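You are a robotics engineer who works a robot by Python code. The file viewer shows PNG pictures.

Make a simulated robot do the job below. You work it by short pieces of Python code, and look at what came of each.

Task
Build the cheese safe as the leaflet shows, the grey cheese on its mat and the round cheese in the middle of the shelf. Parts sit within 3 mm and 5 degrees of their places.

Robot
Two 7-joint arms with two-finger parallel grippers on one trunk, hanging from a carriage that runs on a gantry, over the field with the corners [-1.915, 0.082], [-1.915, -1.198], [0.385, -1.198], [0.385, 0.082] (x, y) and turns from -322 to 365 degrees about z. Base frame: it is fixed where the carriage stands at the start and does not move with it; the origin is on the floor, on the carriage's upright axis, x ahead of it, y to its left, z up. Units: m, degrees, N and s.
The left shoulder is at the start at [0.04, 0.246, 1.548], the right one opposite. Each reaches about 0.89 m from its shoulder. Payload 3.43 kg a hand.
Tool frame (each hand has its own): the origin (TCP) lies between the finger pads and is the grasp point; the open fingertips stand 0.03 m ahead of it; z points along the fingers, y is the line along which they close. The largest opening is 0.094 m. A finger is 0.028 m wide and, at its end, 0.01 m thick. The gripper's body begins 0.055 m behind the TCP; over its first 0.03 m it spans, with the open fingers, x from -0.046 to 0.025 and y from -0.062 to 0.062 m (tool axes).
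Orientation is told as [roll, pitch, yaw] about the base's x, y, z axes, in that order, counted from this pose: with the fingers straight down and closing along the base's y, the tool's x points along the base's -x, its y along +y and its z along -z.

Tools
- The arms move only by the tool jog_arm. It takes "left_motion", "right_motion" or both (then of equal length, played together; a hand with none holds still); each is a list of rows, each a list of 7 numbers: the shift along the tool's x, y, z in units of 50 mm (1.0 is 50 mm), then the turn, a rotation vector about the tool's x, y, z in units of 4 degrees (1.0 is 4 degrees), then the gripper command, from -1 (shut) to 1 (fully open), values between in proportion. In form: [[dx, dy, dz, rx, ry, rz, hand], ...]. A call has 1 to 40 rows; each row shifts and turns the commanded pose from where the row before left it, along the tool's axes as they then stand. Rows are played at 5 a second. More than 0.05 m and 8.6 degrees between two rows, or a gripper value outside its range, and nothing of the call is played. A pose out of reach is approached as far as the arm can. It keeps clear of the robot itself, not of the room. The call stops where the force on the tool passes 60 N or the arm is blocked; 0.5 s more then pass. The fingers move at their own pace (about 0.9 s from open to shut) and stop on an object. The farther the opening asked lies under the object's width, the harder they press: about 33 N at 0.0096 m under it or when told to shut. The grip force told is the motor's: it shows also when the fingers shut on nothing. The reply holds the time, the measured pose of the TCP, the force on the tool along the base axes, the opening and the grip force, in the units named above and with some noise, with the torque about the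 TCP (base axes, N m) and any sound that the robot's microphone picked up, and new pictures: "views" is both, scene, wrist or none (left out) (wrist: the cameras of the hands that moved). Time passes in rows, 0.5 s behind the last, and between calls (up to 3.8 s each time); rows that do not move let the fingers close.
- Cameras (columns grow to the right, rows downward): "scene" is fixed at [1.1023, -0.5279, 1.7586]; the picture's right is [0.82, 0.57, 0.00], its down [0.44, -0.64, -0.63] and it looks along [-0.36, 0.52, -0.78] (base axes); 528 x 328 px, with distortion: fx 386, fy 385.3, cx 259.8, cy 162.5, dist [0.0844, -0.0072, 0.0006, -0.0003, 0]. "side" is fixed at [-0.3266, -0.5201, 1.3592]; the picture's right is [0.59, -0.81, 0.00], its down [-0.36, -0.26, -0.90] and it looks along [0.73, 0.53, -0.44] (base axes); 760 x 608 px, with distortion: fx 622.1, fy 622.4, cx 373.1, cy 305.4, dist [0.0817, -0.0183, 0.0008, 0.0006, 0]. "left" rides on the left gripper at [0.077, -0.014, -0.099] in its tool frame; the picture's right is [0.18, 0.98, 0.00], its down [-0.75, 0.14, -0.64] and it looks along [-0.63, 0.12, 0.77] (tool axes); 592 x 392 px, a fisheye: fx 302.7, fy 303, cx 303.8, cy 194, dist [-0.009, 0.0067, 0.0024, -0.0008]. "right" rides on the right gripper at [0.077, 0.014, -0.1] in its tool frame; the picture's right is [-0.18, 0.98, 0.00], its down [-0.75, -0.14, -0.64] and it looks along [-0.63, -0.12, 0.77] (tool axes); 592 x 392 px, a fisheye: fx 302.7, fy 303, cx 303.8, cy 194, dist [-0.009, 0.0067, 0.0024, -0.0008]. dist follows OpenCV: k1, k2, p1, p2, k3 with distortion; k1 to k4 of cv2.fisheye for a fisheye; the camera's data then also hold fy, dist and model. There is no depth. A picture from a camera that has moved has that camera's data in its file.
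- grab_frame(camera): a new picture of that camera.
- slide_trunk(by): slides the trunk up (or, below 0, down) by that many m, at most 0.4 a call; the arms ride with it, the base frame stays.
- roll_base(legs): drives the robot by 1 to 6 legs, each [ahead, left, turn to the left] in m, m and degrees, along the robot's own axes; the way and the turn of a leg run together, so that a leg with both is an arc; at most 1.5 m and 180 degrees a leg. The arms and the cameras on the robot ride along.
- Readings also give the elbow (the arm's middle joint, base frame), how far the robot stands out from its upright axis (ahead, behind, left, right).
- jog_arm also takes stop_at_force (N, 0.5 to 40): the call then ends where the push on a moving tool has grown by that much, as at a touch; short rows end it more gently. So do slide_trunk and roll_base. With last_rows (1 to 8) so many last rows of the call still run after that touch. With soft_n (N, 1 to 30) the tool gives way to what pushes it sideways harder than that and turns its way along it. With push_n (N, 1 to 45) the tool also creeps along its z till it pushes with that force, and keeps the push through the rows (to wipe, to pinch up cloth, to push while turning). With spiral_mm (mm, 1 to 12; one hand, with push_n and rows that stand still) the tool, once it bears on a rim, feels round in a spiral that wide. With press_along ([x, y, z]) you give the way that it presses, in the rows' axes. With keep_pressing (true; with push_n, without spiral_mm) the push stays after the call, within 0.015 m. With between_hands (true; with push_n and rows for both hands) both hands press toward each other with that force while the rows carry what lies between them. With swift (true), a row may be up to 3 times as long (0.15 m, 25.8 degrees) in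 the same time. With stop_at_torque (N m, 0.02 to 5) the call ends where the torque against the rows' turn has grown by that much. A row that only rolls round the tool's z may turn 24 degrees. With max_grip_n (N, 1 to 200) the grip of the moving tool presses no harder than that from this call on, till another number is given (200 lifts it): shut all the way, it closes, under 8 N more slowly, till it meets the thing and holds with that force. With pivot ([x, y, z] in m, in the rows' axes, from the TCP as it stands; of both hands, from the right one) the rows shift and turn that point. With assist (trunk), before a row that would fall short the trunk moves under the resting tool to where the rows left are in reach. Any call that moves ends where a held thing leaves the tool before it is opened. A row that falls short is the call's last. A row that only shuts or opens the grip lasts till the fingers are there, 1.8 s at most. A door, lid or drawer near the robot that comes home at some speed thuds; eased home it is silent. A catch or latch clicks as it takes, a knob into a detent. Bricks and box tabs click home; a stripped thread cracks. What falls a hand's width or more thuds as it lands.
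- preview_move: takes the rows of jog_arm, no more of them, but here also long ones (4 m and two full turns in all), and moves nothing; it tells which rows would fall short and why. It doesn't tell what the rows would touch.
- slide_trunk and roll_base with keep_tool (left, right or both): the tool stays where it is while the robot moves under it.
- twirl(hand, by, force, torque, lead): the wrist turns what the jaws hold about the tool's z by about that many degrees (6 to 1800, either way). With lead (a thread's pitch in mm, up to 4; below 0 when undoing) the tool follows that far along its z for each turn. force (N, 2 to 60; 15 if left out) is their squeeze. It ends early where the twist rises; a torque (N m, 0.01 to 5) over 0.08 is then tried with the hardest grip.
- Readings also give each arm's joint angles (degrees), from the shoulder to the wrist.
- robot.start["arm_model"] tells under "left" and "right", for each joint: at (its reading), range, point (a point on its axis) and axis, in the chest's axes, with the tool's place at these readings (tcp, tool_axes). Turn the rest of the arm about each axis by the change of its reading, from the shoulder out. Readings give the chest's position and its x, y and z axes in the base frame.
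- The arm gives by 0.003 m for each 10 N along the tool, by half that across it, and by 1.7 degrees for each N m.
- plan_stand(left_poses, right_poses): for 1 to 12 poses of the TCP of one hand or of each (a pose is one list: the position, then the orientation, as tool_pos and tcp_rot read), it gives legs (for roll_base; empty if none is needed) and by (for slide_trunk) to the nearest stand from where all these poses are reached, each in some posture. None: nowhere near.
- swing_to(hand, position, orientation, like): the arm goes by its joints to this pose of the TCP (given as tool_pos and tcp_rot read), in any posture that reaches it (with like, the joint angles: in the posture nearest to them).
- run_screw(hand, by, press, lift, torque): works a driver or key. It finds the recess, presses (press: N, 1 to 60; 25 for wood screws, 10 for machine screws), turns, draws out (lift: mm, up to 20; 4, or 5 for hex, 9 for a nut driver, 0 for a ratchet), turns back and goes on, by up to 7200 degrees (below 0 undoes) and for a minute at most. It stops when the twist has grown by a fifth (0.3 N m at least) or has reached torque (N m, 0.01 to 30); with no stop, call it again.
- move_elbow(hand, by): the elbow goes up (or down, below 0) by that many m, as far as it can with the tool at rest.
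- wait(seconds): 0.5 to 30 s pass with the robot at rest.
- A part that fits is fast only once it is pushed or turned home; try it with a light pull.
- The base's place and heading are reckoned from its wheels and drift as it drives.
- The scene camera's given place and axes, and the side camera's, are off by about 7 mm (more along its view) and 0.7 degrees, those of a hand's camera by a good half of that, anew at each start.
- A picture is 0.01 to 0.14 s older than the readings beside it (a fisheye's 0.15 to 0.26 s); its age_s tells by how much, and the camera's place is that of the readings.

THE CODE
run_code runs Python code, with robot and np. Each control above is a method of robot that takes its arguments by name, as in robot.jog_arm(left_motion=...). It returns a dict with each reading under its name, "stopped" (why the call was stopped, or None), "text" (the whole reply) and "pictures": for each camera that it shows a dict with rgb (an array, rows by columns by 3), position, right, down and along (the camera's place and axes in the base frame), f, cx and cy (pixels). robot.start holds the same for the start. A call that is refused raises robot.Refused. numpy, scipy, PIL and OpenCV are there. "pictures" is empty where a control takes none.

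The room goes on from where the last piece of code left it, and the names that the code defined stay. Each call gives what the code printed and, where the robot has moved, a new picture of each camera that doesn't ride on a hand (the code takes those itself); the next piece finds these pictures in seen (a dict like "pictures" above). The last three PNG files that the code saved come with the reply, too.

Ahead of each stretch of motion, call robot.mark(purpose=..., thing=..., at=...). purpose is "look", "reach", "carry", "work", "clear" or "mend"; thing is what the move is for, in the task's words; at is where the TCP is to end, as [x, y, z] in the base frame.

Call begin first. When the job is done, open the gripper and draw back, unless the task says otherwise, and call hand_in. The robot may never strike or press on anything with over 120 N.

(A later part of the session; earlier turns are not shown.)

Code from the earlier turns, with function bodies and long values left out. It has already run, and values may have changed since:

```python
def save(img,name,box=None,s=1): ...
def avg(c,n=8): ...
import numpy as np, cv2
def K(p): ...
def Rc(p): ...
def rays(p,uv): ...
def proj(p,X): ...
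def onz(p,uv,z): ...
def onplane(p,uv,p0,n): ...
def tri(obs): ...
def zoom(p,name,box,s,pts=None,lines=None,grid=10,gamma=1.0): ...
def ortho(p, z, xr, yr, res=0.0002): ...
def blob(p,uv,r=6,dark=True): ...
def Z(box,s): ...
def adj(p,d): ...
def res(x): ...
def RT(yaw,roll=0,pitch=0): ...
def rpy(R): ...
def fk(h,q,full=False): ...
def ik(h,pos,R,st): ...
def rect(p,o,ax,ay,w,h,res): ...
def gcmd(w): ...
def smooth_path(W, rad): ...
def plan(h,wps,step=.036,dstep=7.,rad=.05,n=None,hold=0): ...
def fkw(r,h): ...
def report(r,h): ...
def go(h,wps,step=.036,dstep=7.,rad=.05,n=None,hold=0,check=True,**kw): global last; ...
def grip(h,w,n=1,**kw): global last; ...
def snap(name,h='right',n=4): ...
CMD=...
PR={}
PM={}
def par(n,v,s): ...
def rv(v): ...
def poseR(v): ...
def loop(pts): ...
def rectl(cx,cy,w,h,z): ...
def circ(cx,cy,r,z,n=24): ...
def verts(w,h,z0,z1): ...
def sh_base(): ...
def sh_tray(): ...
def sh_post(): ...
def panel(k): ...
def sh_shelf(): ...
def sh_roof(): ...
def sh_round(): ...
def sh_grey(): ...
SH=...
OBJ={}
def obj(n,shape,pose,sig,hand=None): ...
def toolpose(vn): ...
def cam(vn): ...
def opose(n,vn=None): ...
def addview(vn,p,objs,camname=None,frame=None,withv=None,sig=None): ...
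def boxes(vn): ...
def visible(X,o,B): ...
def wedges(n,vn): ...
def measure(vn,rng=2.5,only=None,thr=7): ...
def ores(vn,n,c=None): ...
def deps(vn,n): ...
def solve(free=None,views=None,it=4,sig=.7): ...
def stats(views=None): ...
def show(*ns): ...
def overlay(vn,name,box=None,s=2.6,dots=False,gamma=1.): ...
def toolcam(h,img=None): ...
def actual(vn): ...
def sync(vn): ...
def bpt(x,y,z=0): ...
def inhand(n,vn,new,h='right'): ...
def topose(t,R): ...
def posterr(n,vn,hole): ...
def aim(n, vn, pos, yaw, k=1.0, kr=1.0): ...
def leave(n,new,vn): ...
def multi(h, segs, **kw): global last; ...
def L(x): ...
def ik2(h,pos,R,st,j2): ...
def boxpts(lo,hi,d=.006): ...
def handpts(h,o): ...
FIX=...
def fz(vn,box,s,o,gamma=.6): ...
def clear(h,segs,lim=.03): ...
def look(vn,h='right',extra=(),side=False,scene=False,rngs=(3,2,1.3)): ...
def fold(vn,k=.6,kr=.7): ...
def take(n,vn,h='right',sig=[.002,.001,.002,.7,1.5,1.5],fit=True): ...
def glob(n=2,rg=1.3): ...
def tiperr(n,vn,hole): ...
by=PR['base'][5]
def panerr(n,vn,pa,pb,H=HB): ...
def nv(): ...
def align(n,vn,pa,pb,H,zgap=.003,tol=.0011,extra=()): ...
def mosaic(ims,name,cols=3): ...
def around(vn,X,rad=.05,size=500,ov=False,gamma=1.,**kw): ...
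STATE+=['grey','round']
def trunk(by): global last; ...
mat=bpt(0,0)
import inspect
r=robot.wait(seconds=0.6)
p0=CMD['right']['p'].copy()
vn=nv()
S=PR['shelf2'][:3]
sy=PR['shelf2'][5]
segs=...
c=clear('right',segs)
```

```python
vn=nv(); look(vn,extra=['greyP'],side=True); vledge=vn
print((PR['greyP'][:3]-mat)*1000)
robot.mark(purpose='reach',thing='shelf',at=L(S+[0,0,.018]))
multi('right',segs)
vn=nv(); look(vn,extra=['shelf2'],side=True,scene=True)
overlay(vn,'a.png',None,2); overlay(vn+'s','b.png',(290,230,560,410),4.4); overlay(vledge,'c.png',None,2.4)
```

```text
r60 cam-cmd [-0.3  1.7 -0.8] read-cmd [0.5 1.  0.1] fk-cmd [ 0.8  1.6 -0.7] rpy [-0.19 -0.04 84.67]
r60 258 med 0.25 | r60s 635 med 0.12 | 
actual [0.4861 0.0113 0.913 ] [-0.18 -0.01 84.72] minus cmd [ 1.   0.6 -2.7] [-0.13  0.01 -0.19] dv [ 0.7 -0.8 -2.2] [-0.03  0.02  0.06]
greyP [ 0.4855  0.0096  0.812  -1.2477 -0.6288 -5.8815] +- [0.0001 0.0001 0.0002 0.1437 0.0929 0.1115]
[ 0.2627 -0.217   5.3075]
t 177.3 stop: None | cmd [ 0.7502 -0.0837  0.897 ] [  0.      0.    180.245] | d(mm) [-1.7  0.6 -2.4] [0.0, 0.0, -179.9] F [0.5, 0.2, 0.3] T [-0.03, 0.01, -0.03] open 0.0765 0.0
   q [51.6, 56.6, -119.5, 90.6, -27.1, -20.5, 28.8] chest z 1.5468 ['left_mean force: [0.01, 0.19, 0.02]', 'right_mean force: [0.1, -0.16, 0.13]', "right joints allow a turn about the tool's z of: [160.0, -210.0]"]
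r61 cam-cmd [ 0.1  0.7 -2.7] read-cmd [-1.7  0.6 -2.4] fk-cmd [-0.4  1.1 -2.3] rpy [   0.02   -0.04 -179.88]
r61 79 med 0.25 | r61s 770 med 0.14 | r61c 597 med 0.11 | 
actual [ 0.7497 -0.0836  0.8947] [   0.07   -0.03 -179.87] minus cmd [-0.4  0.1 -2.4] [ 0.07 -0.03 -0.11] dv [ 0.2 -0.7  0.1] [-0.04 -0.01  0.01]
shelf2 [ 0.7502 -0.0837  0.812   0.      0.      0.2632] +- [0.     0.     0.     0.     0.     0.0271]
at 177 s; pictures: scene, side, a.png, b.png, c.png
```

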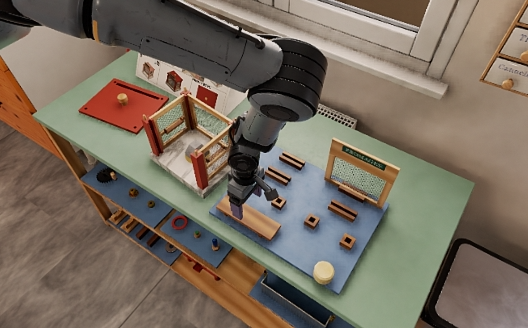

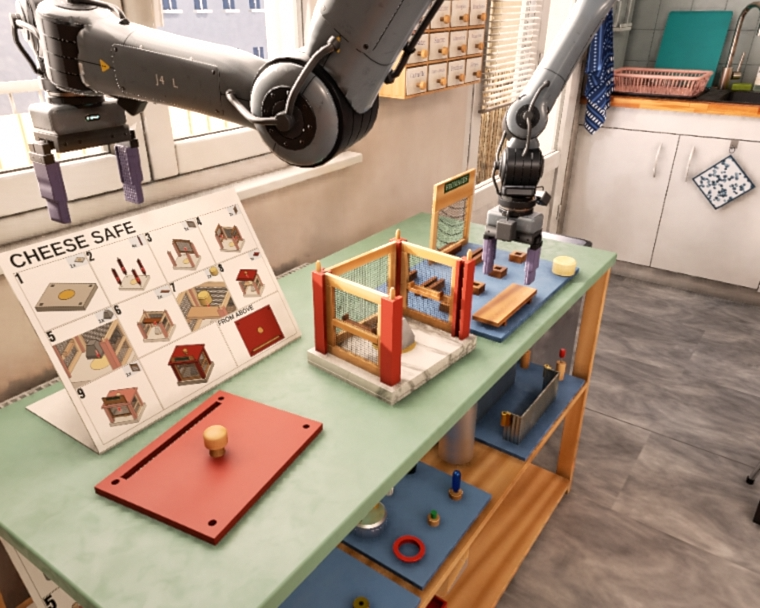

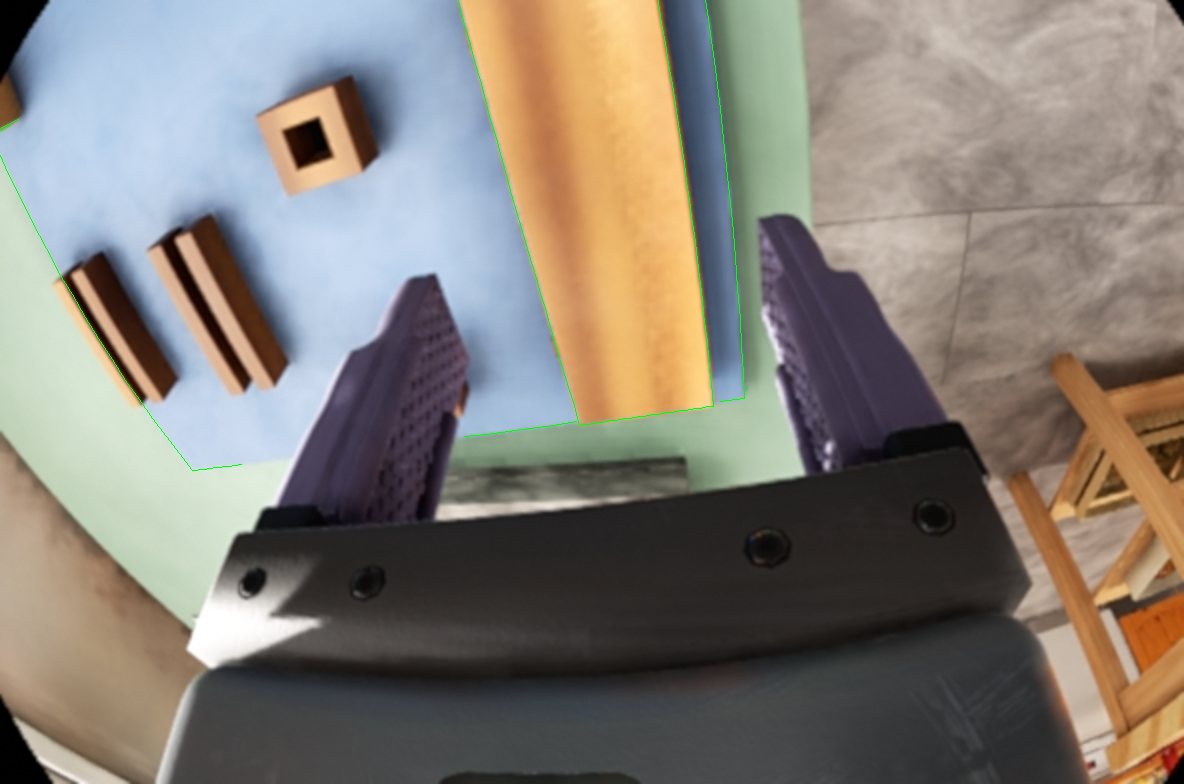

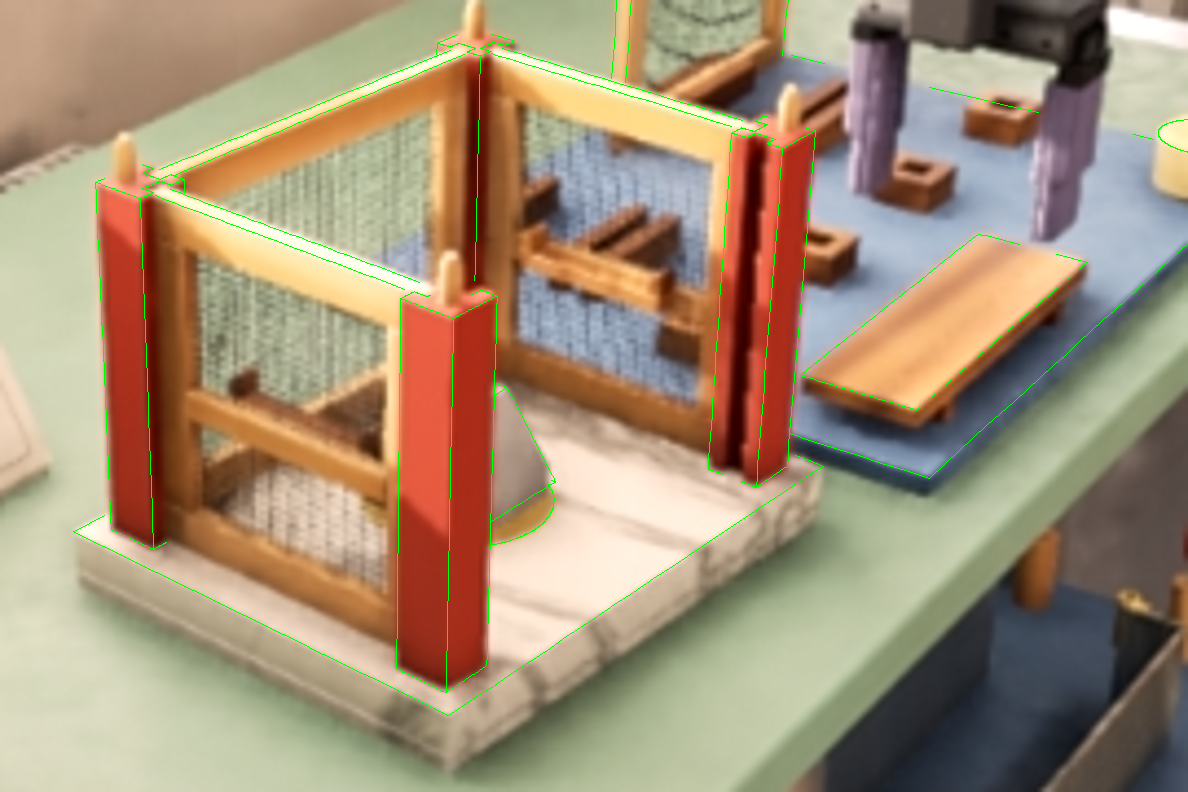

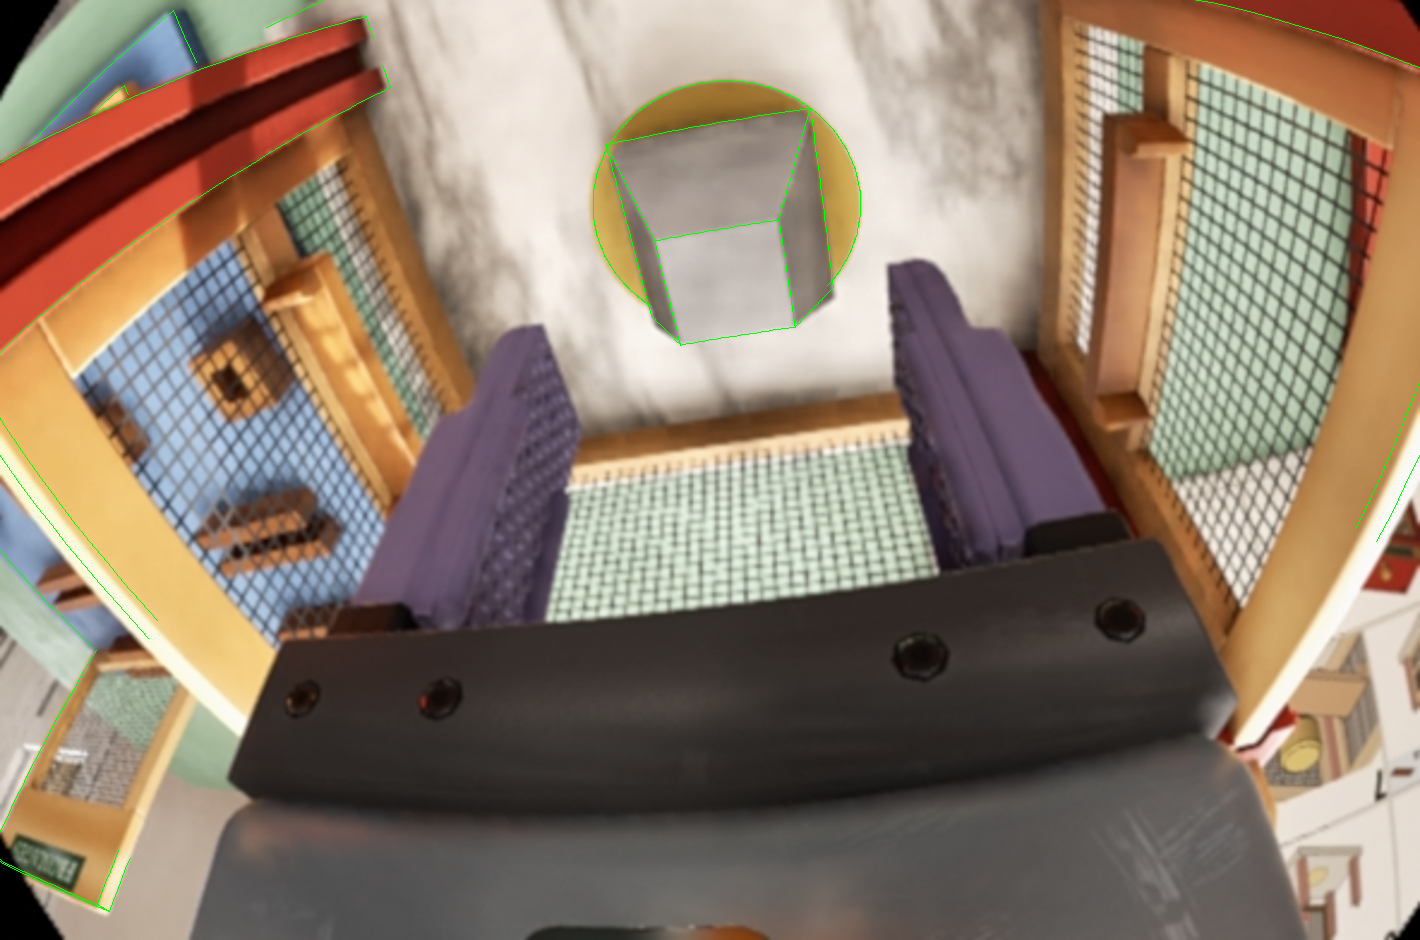

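```python
def clr_at(h,t,yaw,w,lim=.04):
    B=[(n,)+opose(n)+(np.array(lo),np.array(hi)) for n in STATE if not OBJ[n][1] for lo,hi in SH[OBJ[n][0]]()[2]]+[(k,)+v for k,v in FIX.items()]
    Q=handpts(h,w); X=Q@RT(yaw).T+t; out={}
    for n,tb,Rb,lo,hi in B:
        a=(X-tb)@Rb; d=np.linalg.norm(np.maximum(0,np.maximum(lo-a,a-hi)),axis=1); i=d.argmin()
        if d[i]<lim and d[i]<out.get(n,(9e3,))[0]/1000: out[n]=(round(d[i]*1000,1),Q[i].round(3).tolist())
    return out
for z in (.897,.901): print(z,clr_at('right',np.array([.4852,.0096,z]),180+by,.066))
hp=handpts('right',.066); print(hp.min(0),hp.max(0))
print(PR['d_'+OBJ['shelf2'][0]], SH[OBJ['shelf2'][0]]()[2])
for zz in np.arange(-.2,0,.01):
    m=(hp[:,2]>=zz)&(hp[:,2]<zz+.01)
    if m.any(): print(round(zz,2),hp[m].min(0)[:2],hp[m].max(0)[:2])
```

```text
0.897 {'SE': (np.float64(39.8), [0.11, 0.034, -0.088]), 'backP': (np.float64(8.8), [-0.046, -0.063, -0.055]), 'sideE': (np.float64(27.7), [0.102, 0.034, -0.088]), 'greyP': (np.float64(20.9), [0.008, -0.033, 0.03])}
0.901 {'backP': (np.float64(8.8), [-0.046, -0.063, -0.055]), 'sideE': (np.float64(31.7), [0.102, 0.034, -0.088]), 'greyP': (np.float64(23.3), [0.014, -0.033, 0.03])}
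[-0.046 -0.063 -0.24 ] [0.11  0.063 0.03 ]
[0.1862 0.0555 0.006 ] [((np.float64(-0.09311862646570855), np.float64(-0.027726329590136135), np.float64(-0.006)), (np.float64(0.09311862646570855), np.float64(0.027726329590136135), 0))]
-0.2 [-0.042 -0.042] [0.042 0.042]
-0.19 [-0.042 -0.042] [0.042 0.042]
-0.18 [-0.042 -0.042] [0.042 0.042]
-0.17 [-0.042 -0.042] [0.042 0.042]
-0.16 [-0.042 -0.042] [0.042 0.042]
-0.15 [-0.042 -0.042] [0.042 0.042]
-0.14 [-0.042 -0.042] [0.11  0.042]
-0.13 [-0.042 -0.042] [0.11  0.042]
-0.12 [-0.046 -0.063] [0.11  0.063]
-0.11 [-0.046 -0.063] [0.11  0.063]
-0.1 [-0.046 -0.063] [0.11  0.063]
-0.09 [-0.046 -0.063] [0.11  0.063]
-0.08 [-0.046 -0.063] [0.025 0.063]
-0.07 [-0.046 -0.063] [0.025 0.063]
-0.06 [-0.046 -0.063] [0.025 0.063]
-0.05 [-0.015 -0.052] [0.015 0.052]
-0.04 [-0.015 -0.052] [0.015 0.052]
-0.03 [-0.015 -0.052] [0.015 0.052]
-0.02 [-0.015 -0.052] [0.015 0.052]
-0.01 [-0.015 -0.052] [0.015 0.052]
at 177 s; pictures: none, as the robot has not moved
```

```python
fold(vn,[.5,.5,.4],.5)
S=PR['shelf2'][:3].copy(); sy=PR['shelf2'][5]
multi('right',[dict(wps=[(S+[0,0,.017],[0,0,180+sy],.068)],step=.024,hold=2)])
vn=nv(); look(vn,extra=['shelf2'],side=True,scene=True)
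overlay(vn,'a.png',None,2); overlay(vn+'s','b.png',(450,230,580,350),8)
```

```text
t 178.8 stop: None | cmd [ 0.7502 -0.0837  0.829 ] [  0.       0.     180.2632] | d(mm) [-0.3 -0.1 -0.4] [0.1, 0.0, -179.9] F [-0.2, 0.8, 0.1] T [0.0, 0.02, 0.02] open 0.0685 0.0
   q [43.7, 47.2, -118.5, 74.4, -21.5, -14.9, 27.2] chest z 1.5468 ['left_mean force: [0.31, 0.29, 0.47]', 'right_mean force: [-0.18, -0.3, -0.31]', "right joints allow a turn about the tool's z of: [310.0, -210.0]"]
r62 cam-cmd [ 0.2  0.6 -1.1] read-cmd [-0.3 -0.1 -0.4] fk-cmd [-0.1  2.  -1.4] rpy [   0.13    0.01 -179.94]
r62 28 med 0.21 | r62s 744 med 0.15 | r62c 603 med 0.11 | 
actual [ 0.7501 -0.0828  0.8283] [   0.12    0.02 -179.92] minus cmd [-0.1  0.8 -0.6] [ 0.12  0.02 -0.19] dv [0.  0.  0.3] [ 0.   -0.01  0.01]
shelf2 [ 0.7502 -0.0837  0.812   0.      0.      0.2611] +- [0.     0.     0.     0.     0.     0.0264]
at 179 s; pictures: scene, side, a.png, b.png
```

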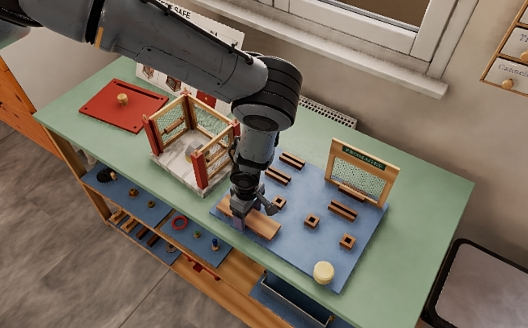

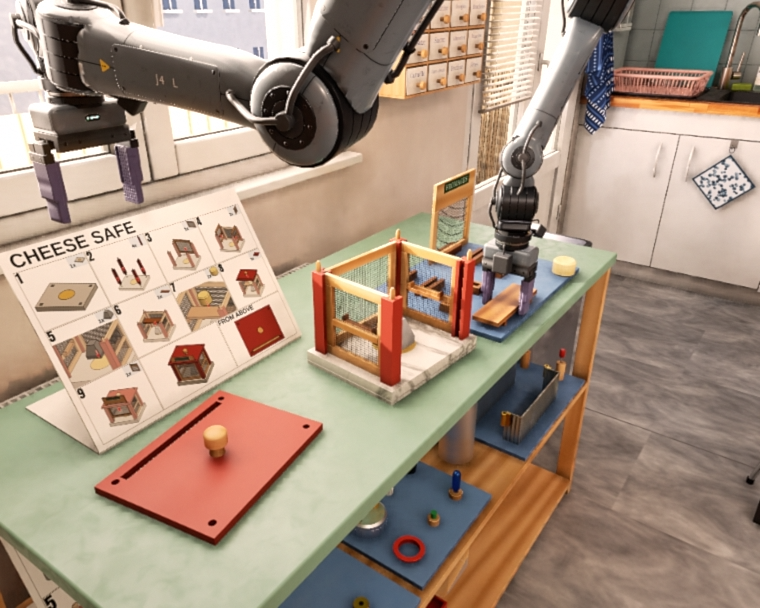

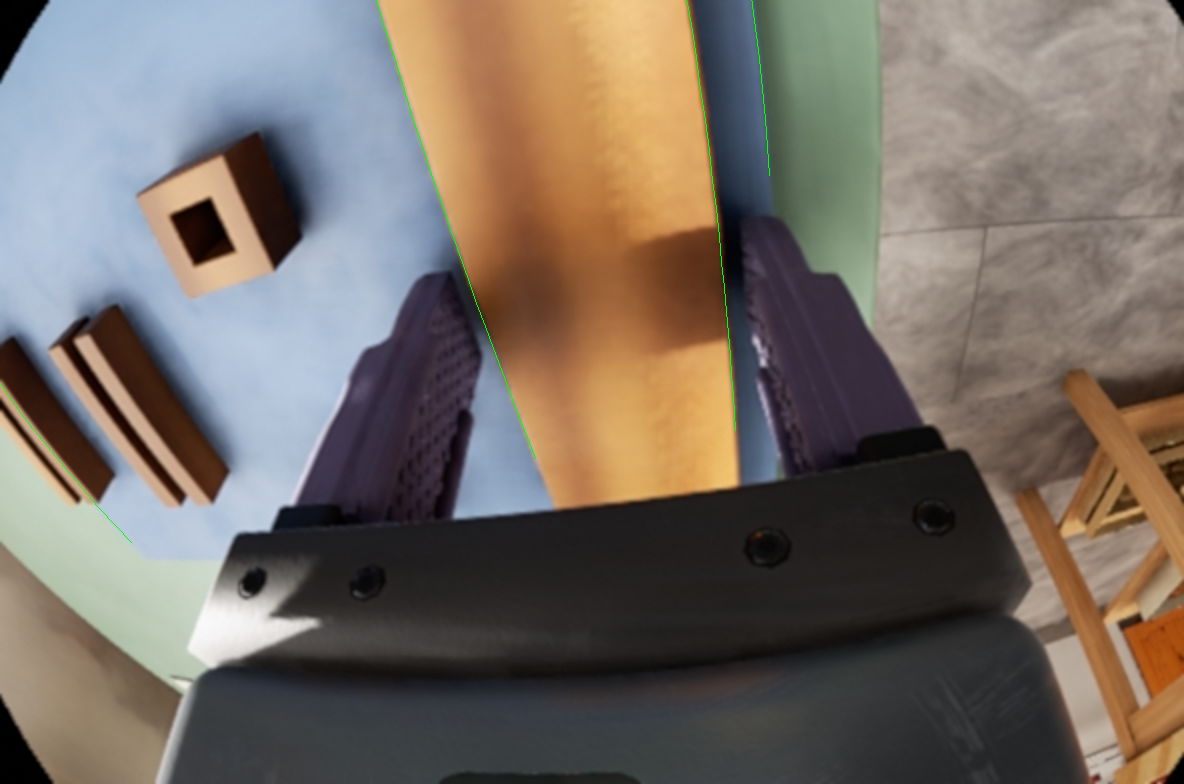

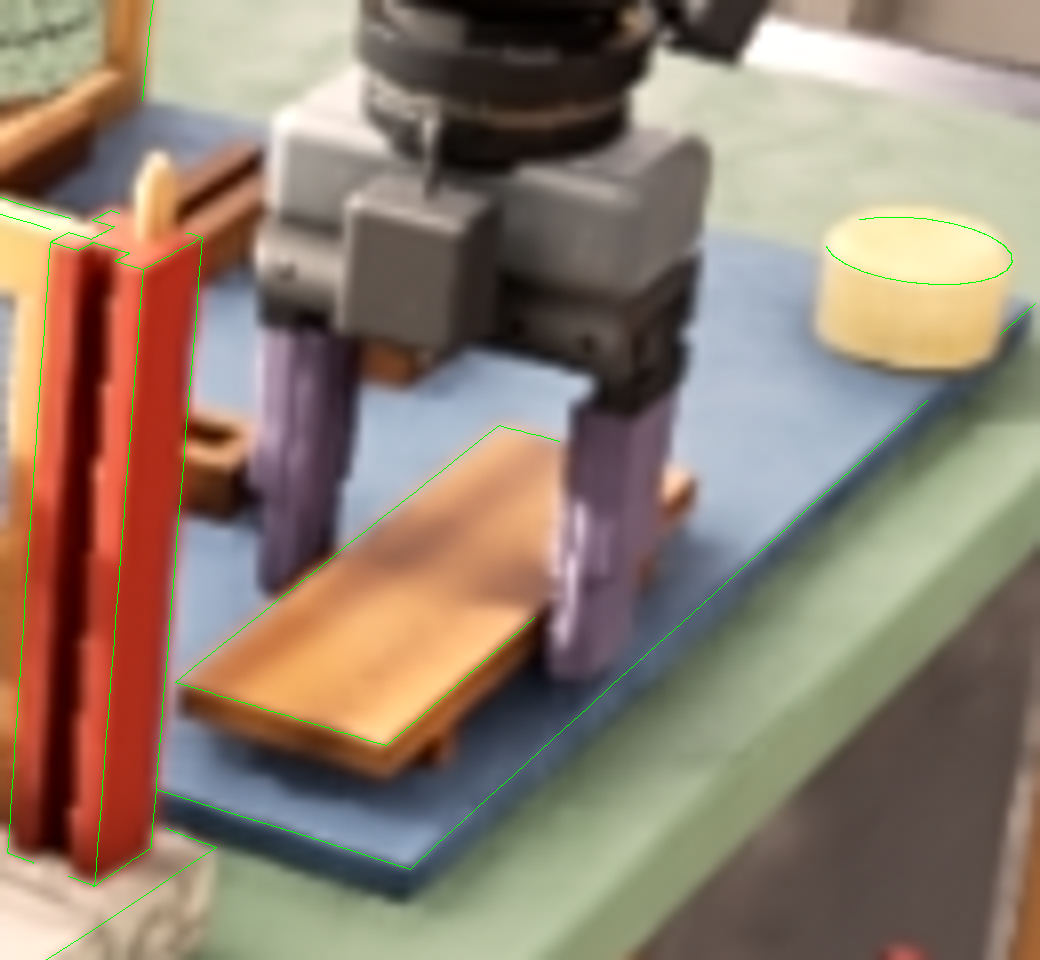

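```python
grip('right',0.,1,max_grip_n=200)
vn=nv(); look(vn,side=True,scene=True)
take('shelf2',vn,'right',sig=[.0005,.001,.0007,.7,.7,1.])
overlay(vn+'s','b.png',(450,230,580,350),8)
fold(vn,.6,.6)
C=bpt(0,0,0); print(C, PR['sideW'],PR['sideE'],PR['d_'+OBJ['sideW'][0]])
t,a=aim('shelf2h',None,[C[0],C[1],.995],by); print(t,a)
p0=CMD['right']['p'].copy()
segs=[dict(wps=[(p0+[0,0,.03],)],n=3),dict(wps=[([p0[0]+.0,p0[1]+.02,1.04],),([t[0]+.02,t[1],1.04],a),(t,a)],step=.028,rad=.04,hold=2)]
try: clear('right',segs)
except Exception as e: print(repr(e))
```

```text
t 180.2 stop: None | cmd [ 0.7502 -0.0837  0.829 ] [  0.       0.     180.2632] | d(mm) [-0.3 -0.3 -0.4] [0.2, 0.0, -179.9] F [0.0, 1.1, 0.2] T [-0.03, 0.03, 0.03] open 0.0547 33.3
   q [43.7, 47.2, -118.5, 74.4, -21.6, -14.9, 27.3] chest z 1.5468 ['left_mean force: [0.01, 0.08, 0.12]', 'right_mean force: [-0.19, 0.09, 0.17]', "right joints allow a turn about the tool's z of: [310.0, -210.0]"]
r63 cam-cmd [ 0.2  0.2 -1.1] read-cmd [-0.3 -0.3 -0.4] fk-cmd [ 0.   1.6 -1.4] rpy [   0.19    0.02 -179.94]
r63 16 med 0.24 | r63s 739 med 0.15 | r63c 597 med 0.11 | 
actual [ 0.7502 -0.0838  0.8284] [   0.19    0.02 -179.93] minus cmd [-0.  -0.1 -0.6] [ 0.19  0.02 -0.19] dv [ 0.  -0.6  0.4] [-0.   -0.01  0.01]
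in hand [  -0.       -0.0002   -0.0165   -0.1704   -0.2842 -179.8885]
[0.4852 0.0098 0.8067] [ 0.3855  0.0189  0.9566 -0.0307 -0.0957 84.6268] [  0.5831   0.0002   0.9573  -0.0097  -0.0511 -95.483 ] [0.1356 0.0078 0.151 ]
[0.4851 0.0096 1.0115] [  0.1704   0.2842 174.4818]
rows 24 clearances: hand-tray 11mm@0.5, hand-table 18mm@0.5, held-tray 18mm@0.5, held-table 25mm@0.5
at 180 s; pictures: scene, side, b.png
```

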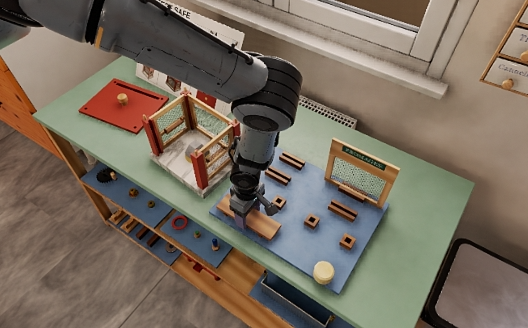

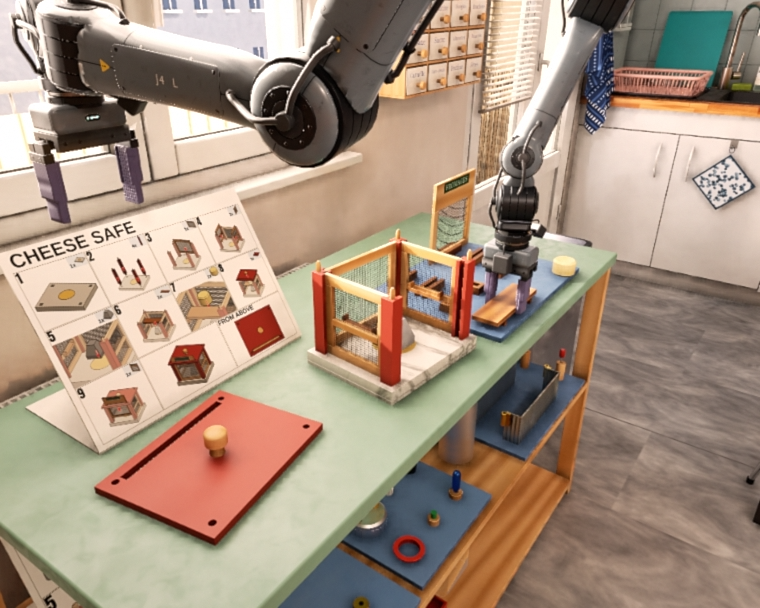

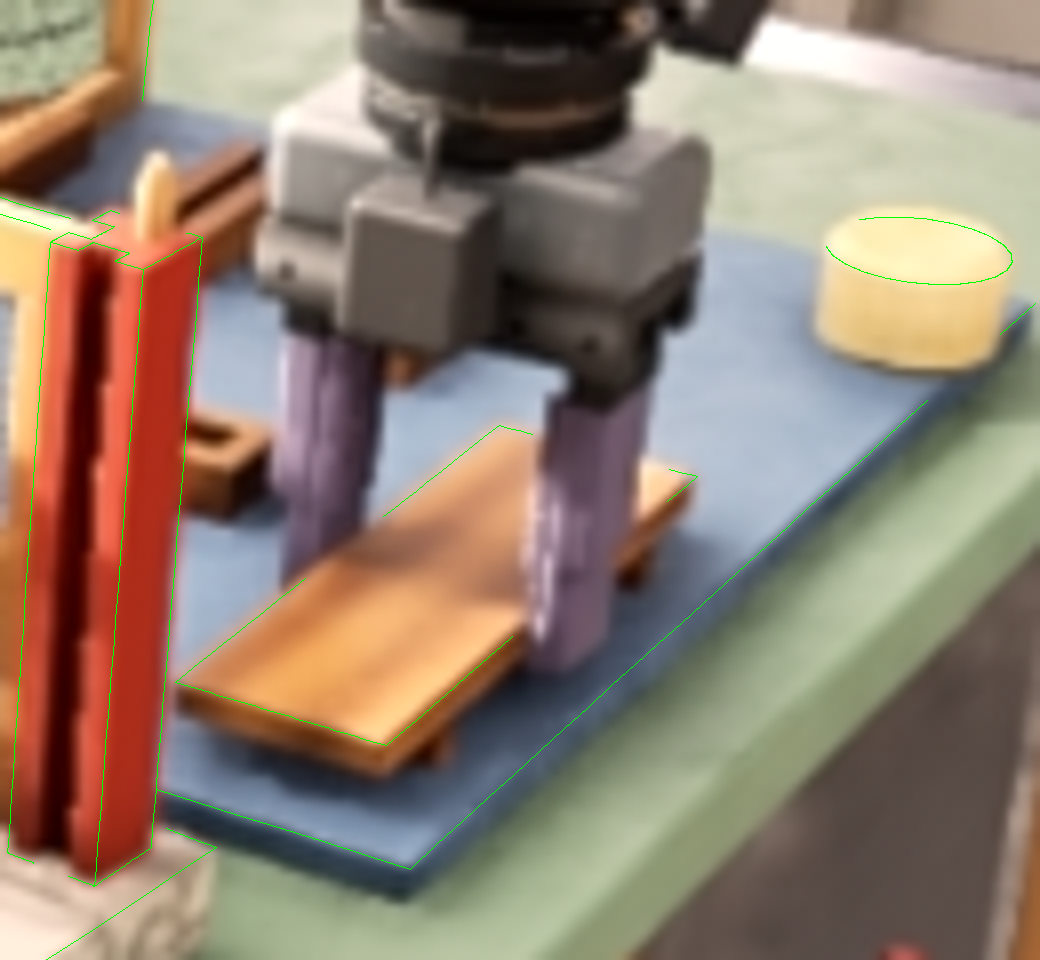

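```python
PR['shelf2h'][3:5]=[0,0]; PM['shelf2h']=PR['shelf2h'].copy()
Cs=C+[-.0005,0,0]
t,a=aim('shelf2h',None,[Cs[0],Cs[1],.977],by)
segs=[dict(wps=[(p0+[0,0,.03],)],n=3),dict(wps=[([p0[0],p0[1]+.02,1.04],),([t[0]+.005,t[1],1.04],a),(t,a)],step=.028,rad=.035,hold=2)]
clear('right',segs)
robot.mark(purpose='carry',thing='shelf',at=L([t[0],t[1],.9005]))
multi('right',segs)
vn=nv(); look(vn,extra=['shelf2h'],side=True,scene=True)
def shelferr(vn):
    tt,R=opose('shelf2h',vn); Rb=rv([0,0,np.radians(by)]); print('shelf in box frame',(Rb.T@(tt-C)*1000).round(1), topose(tt,Rb.T@R)[3:].round(2))
    for n in('sideW','sideE'): print(n,(Rb.T@(PR[n][:3]-C)*1000).round(1))
shelferr(vn)
overlay(vn,'a.png',None,2); overlay(vn+'s','b.png',(295,190,490,330),6); overlay(vn+'c','c.png',(130,70,260,200),8)
```

```text
rows 24 clearances: hand-tray 11mm@0.5, hand-table 18mm@0.5, held-tray 18mm@0.5, held-table 25mm@0.5, held-sideW 15mm@22, held-sideE 14mm@22
t 185.2 stop: None | cmd [0.4847 0.0095 0.9935] [  0.       0.     174.4814] | d(mm) [-0.2  0.5  2.4] [-0.2, -0.2, 174.6] F [0.1, -0.6, -1.0] T [0.0, -0.02, 0.01] open 0.0547 32.9
   q [63.2, 25.5, -108.2, 93.1, -60.6, -25.8, 71.4] chest z 1.5462 ['left_mean force: [0.06, -0.24, 0.17]', 'right_mean force: [0.12, -0.21, -0.57]', "right joints allow a turn about the tool's z of: [110.0, -260.0]"]
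r64 cam-cmd [-0.1 -1.4  1.8] read-cmd [-0.2  0.5  2.4] fk-cmd [-1.   0.5  1.7] rpy [ -0.22  -0.05 174.6 ]
r64 80 med 0.17 | r64s 670 med 0.13 | r64c 601 med 0.12 | 
actual [0.4841 0.009  0.9956] [ -0.18  -0.04 174.62] minus cmd [-0.6 -0.6  2.1] [-0.18 -0.04  0.14] dv [-0.1 -0.4  0.1] [-0.04 -0.01  0.02]
shelf2h [   0.0002   -0.0001   -0.0158   -0.291     0.5357 -180.2786] +- [0.0004 0.0002 0.0002 0.4003 0.1858 0.1683]
shelf in box frame [ -1.3  -0.8 173.1] [ 0.47 -0.49 -0.26]
sideW [-100.2   -0.3  149.9]
sideE [ 98.3  -0.3 150.6]
at 185 s; pictures: scene, side, a.png, b.png, c.png
```

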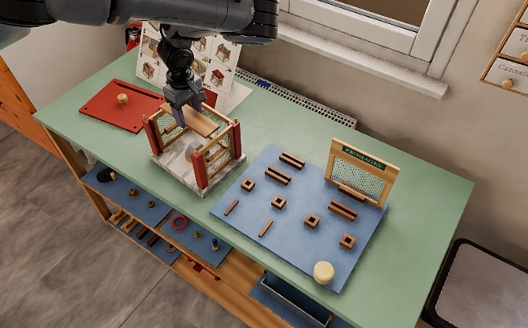

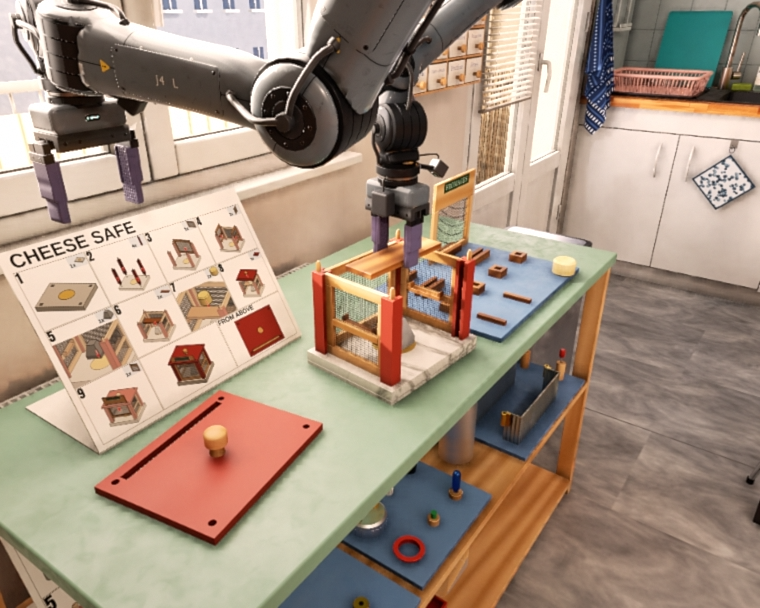

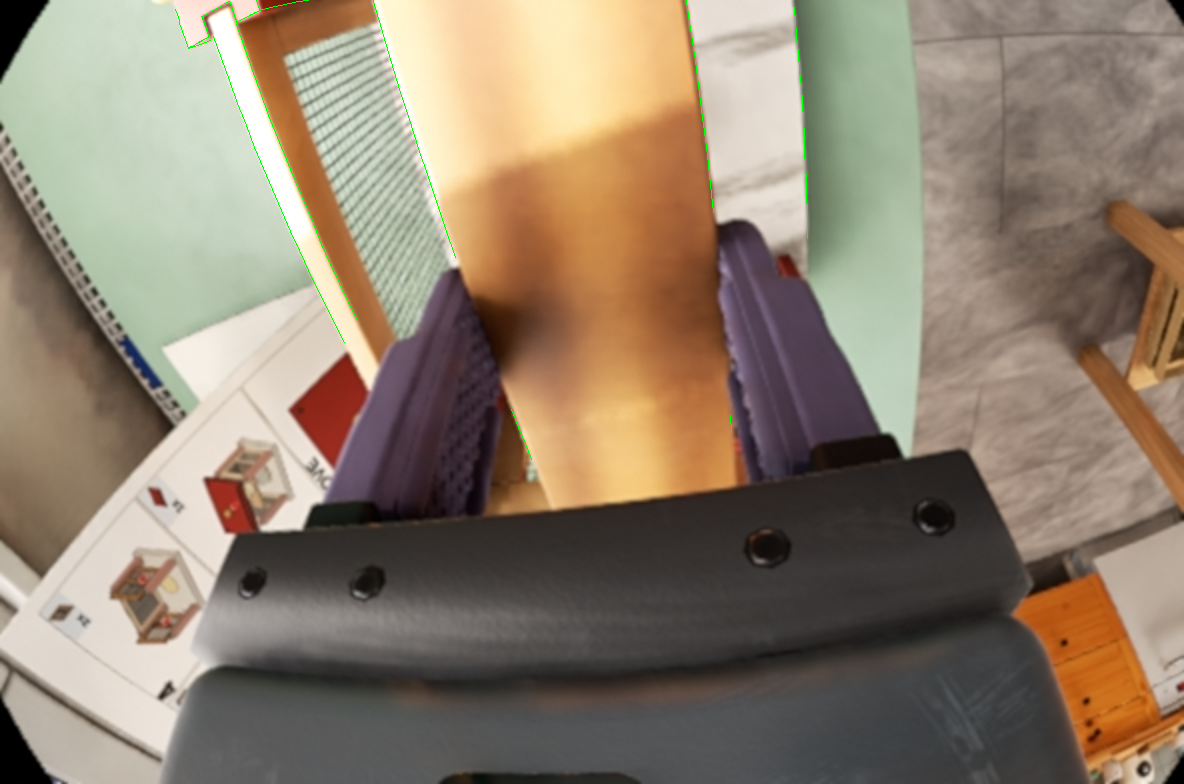

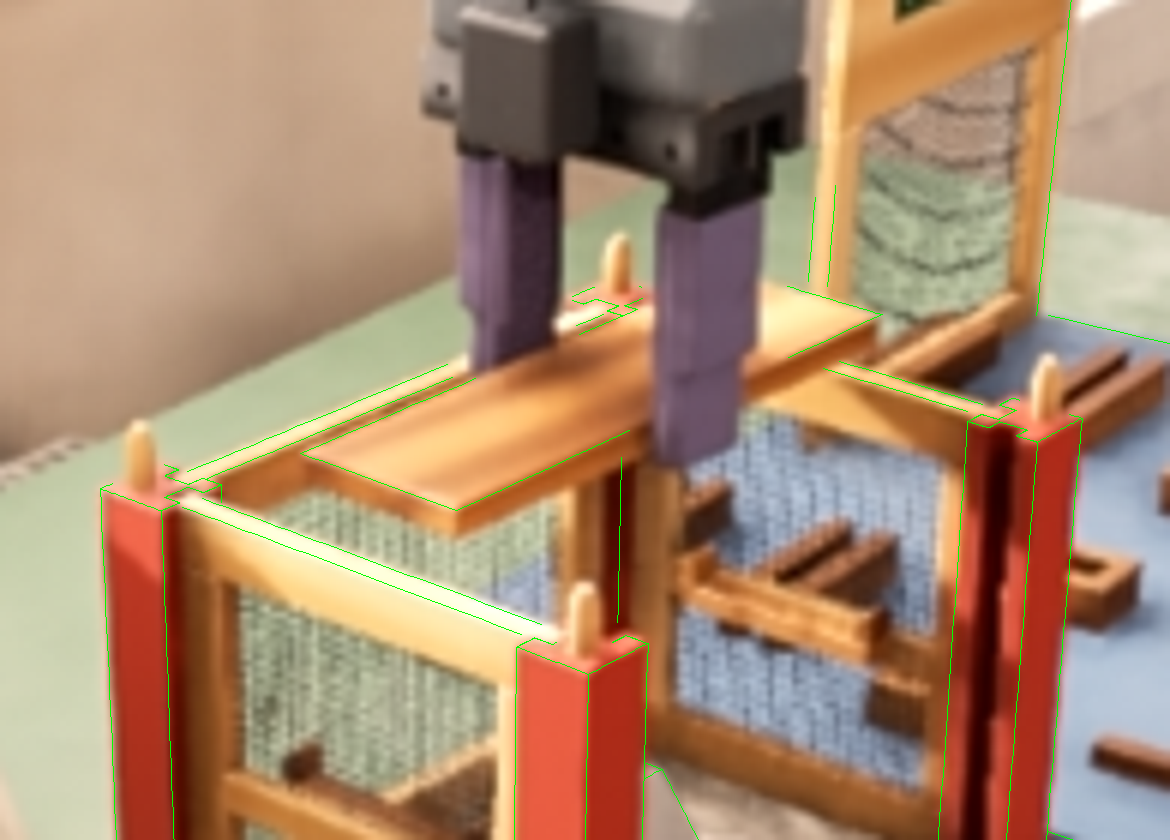

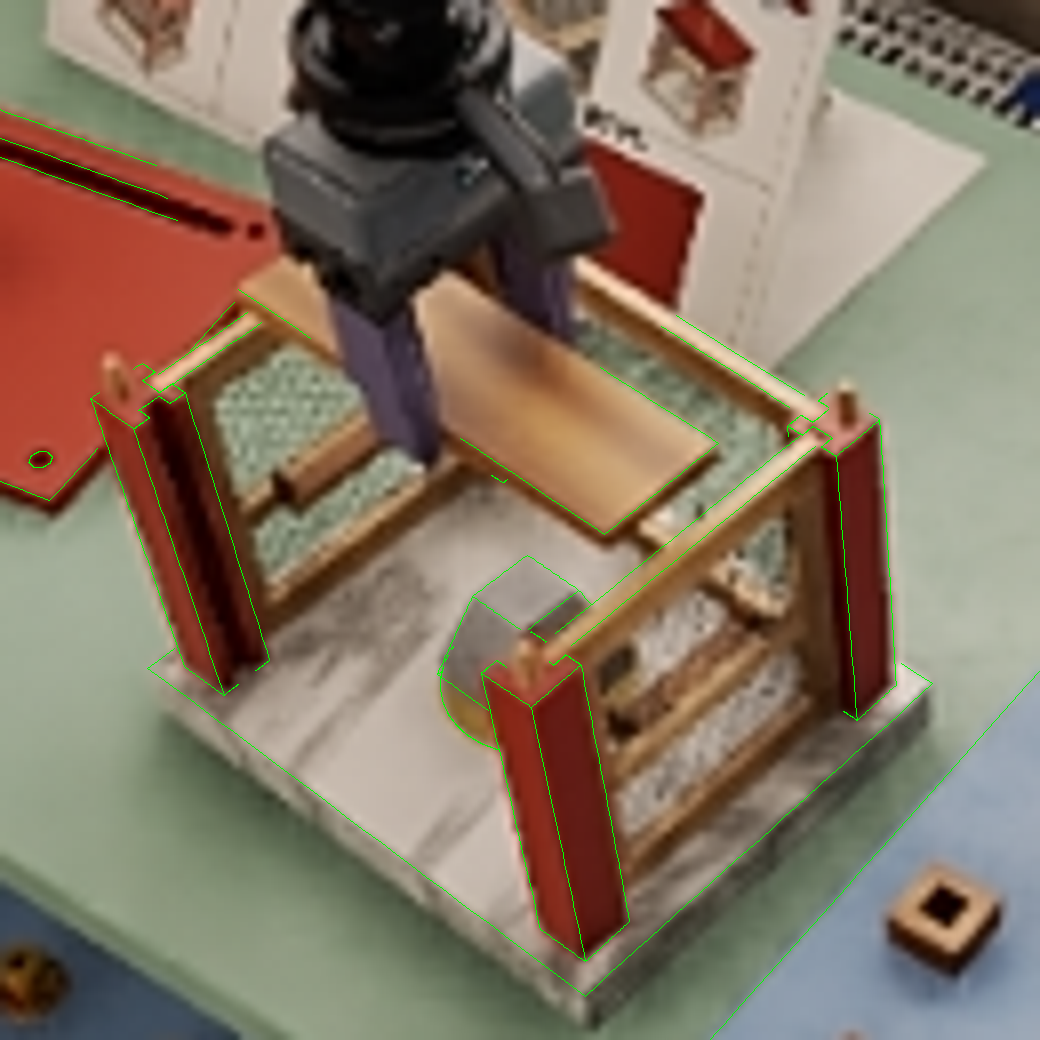

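```python
fold(vn,[.7,.7,.8],.5)
t,a=aim('shelf2h',None,[Cs[0],Cs[1],.897],by); a=CMD['right']['a']+np.array([.3,.5,.7])*(a-CMD['right']['a']); print(t,a)
r=multi('right',[dict(wps=[([t[0],t[1],CMD['right']['p'][2]-.009],a)],n=2),dict(wps=[(t,a)],step=.005,hold=1)],stop_at_force=4)
vn=nv(); look(vn,extra=['shelf2h'],side=True,scene=True); shelferr(vn)
overlay(vn,'a.png',None,2); overlay(vn+'s','b.png',(300,230,490,390),6); overlay(vn+'c','c.png',(130,70,260,200),8)
```

```text
[0.4851 0.0098 0.9128] [  0.0237  -0.2782 174.7738]
t 189.5 stop: None | cmd [0.4851 0.0098 0.9128] [  0.0237  -0.2782 174.7738] | d(mm) [-0.1 -0.9 -2.6] [-0.2, -0.1, 174.6] F [-0.6, -1.4, -1.1] T [0.0, 0.0, 0.01] open 0.0547 33.2
   q [56.1, 20.1, -112.2, 77.4, -49.4, -24.0, 61.5] chest z 1.5466 ["right joints allow a turn about the tool's z of: [280.0, -250.0]"]
r65 cam-cmd [ 0.5 -0.3 -2.2] read-cmd [-0.1 -0.9 -2.6] fk-cmd [ 0.1 -0.9 -1. ] rpy [ -0.35  -0.03 174.64]
r65 52 med 0.12 | r65s 599 med 0.13 | r65c 537 med 0.12 | 
actual [0.4853 0.009  0.9108] [ -0.34  -0.04 174.63] minus cmd [ 0.1 -0.7 -1.9] [-0.37  0.24 -0.14] dv [-0. -0. -0.] [-0.    0.01 -0.  ]
shelf2h [   0.0004    0.       -0.0157   -0.3729    0.4953 -180.2373] +- [0.0004 0.0001 0.0002 0.3585 0.1535 0.1259]
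shelf in box frame [-0.3 -0.6 88.4] [ 0.72 -0.46 -0.2 ]
sideW [-100.2   -0.3  149.9]
sideE [ 98.3  -0.3 150.6]
at 190 s; pictures: scene, side, a.png, b.png, c.png
```

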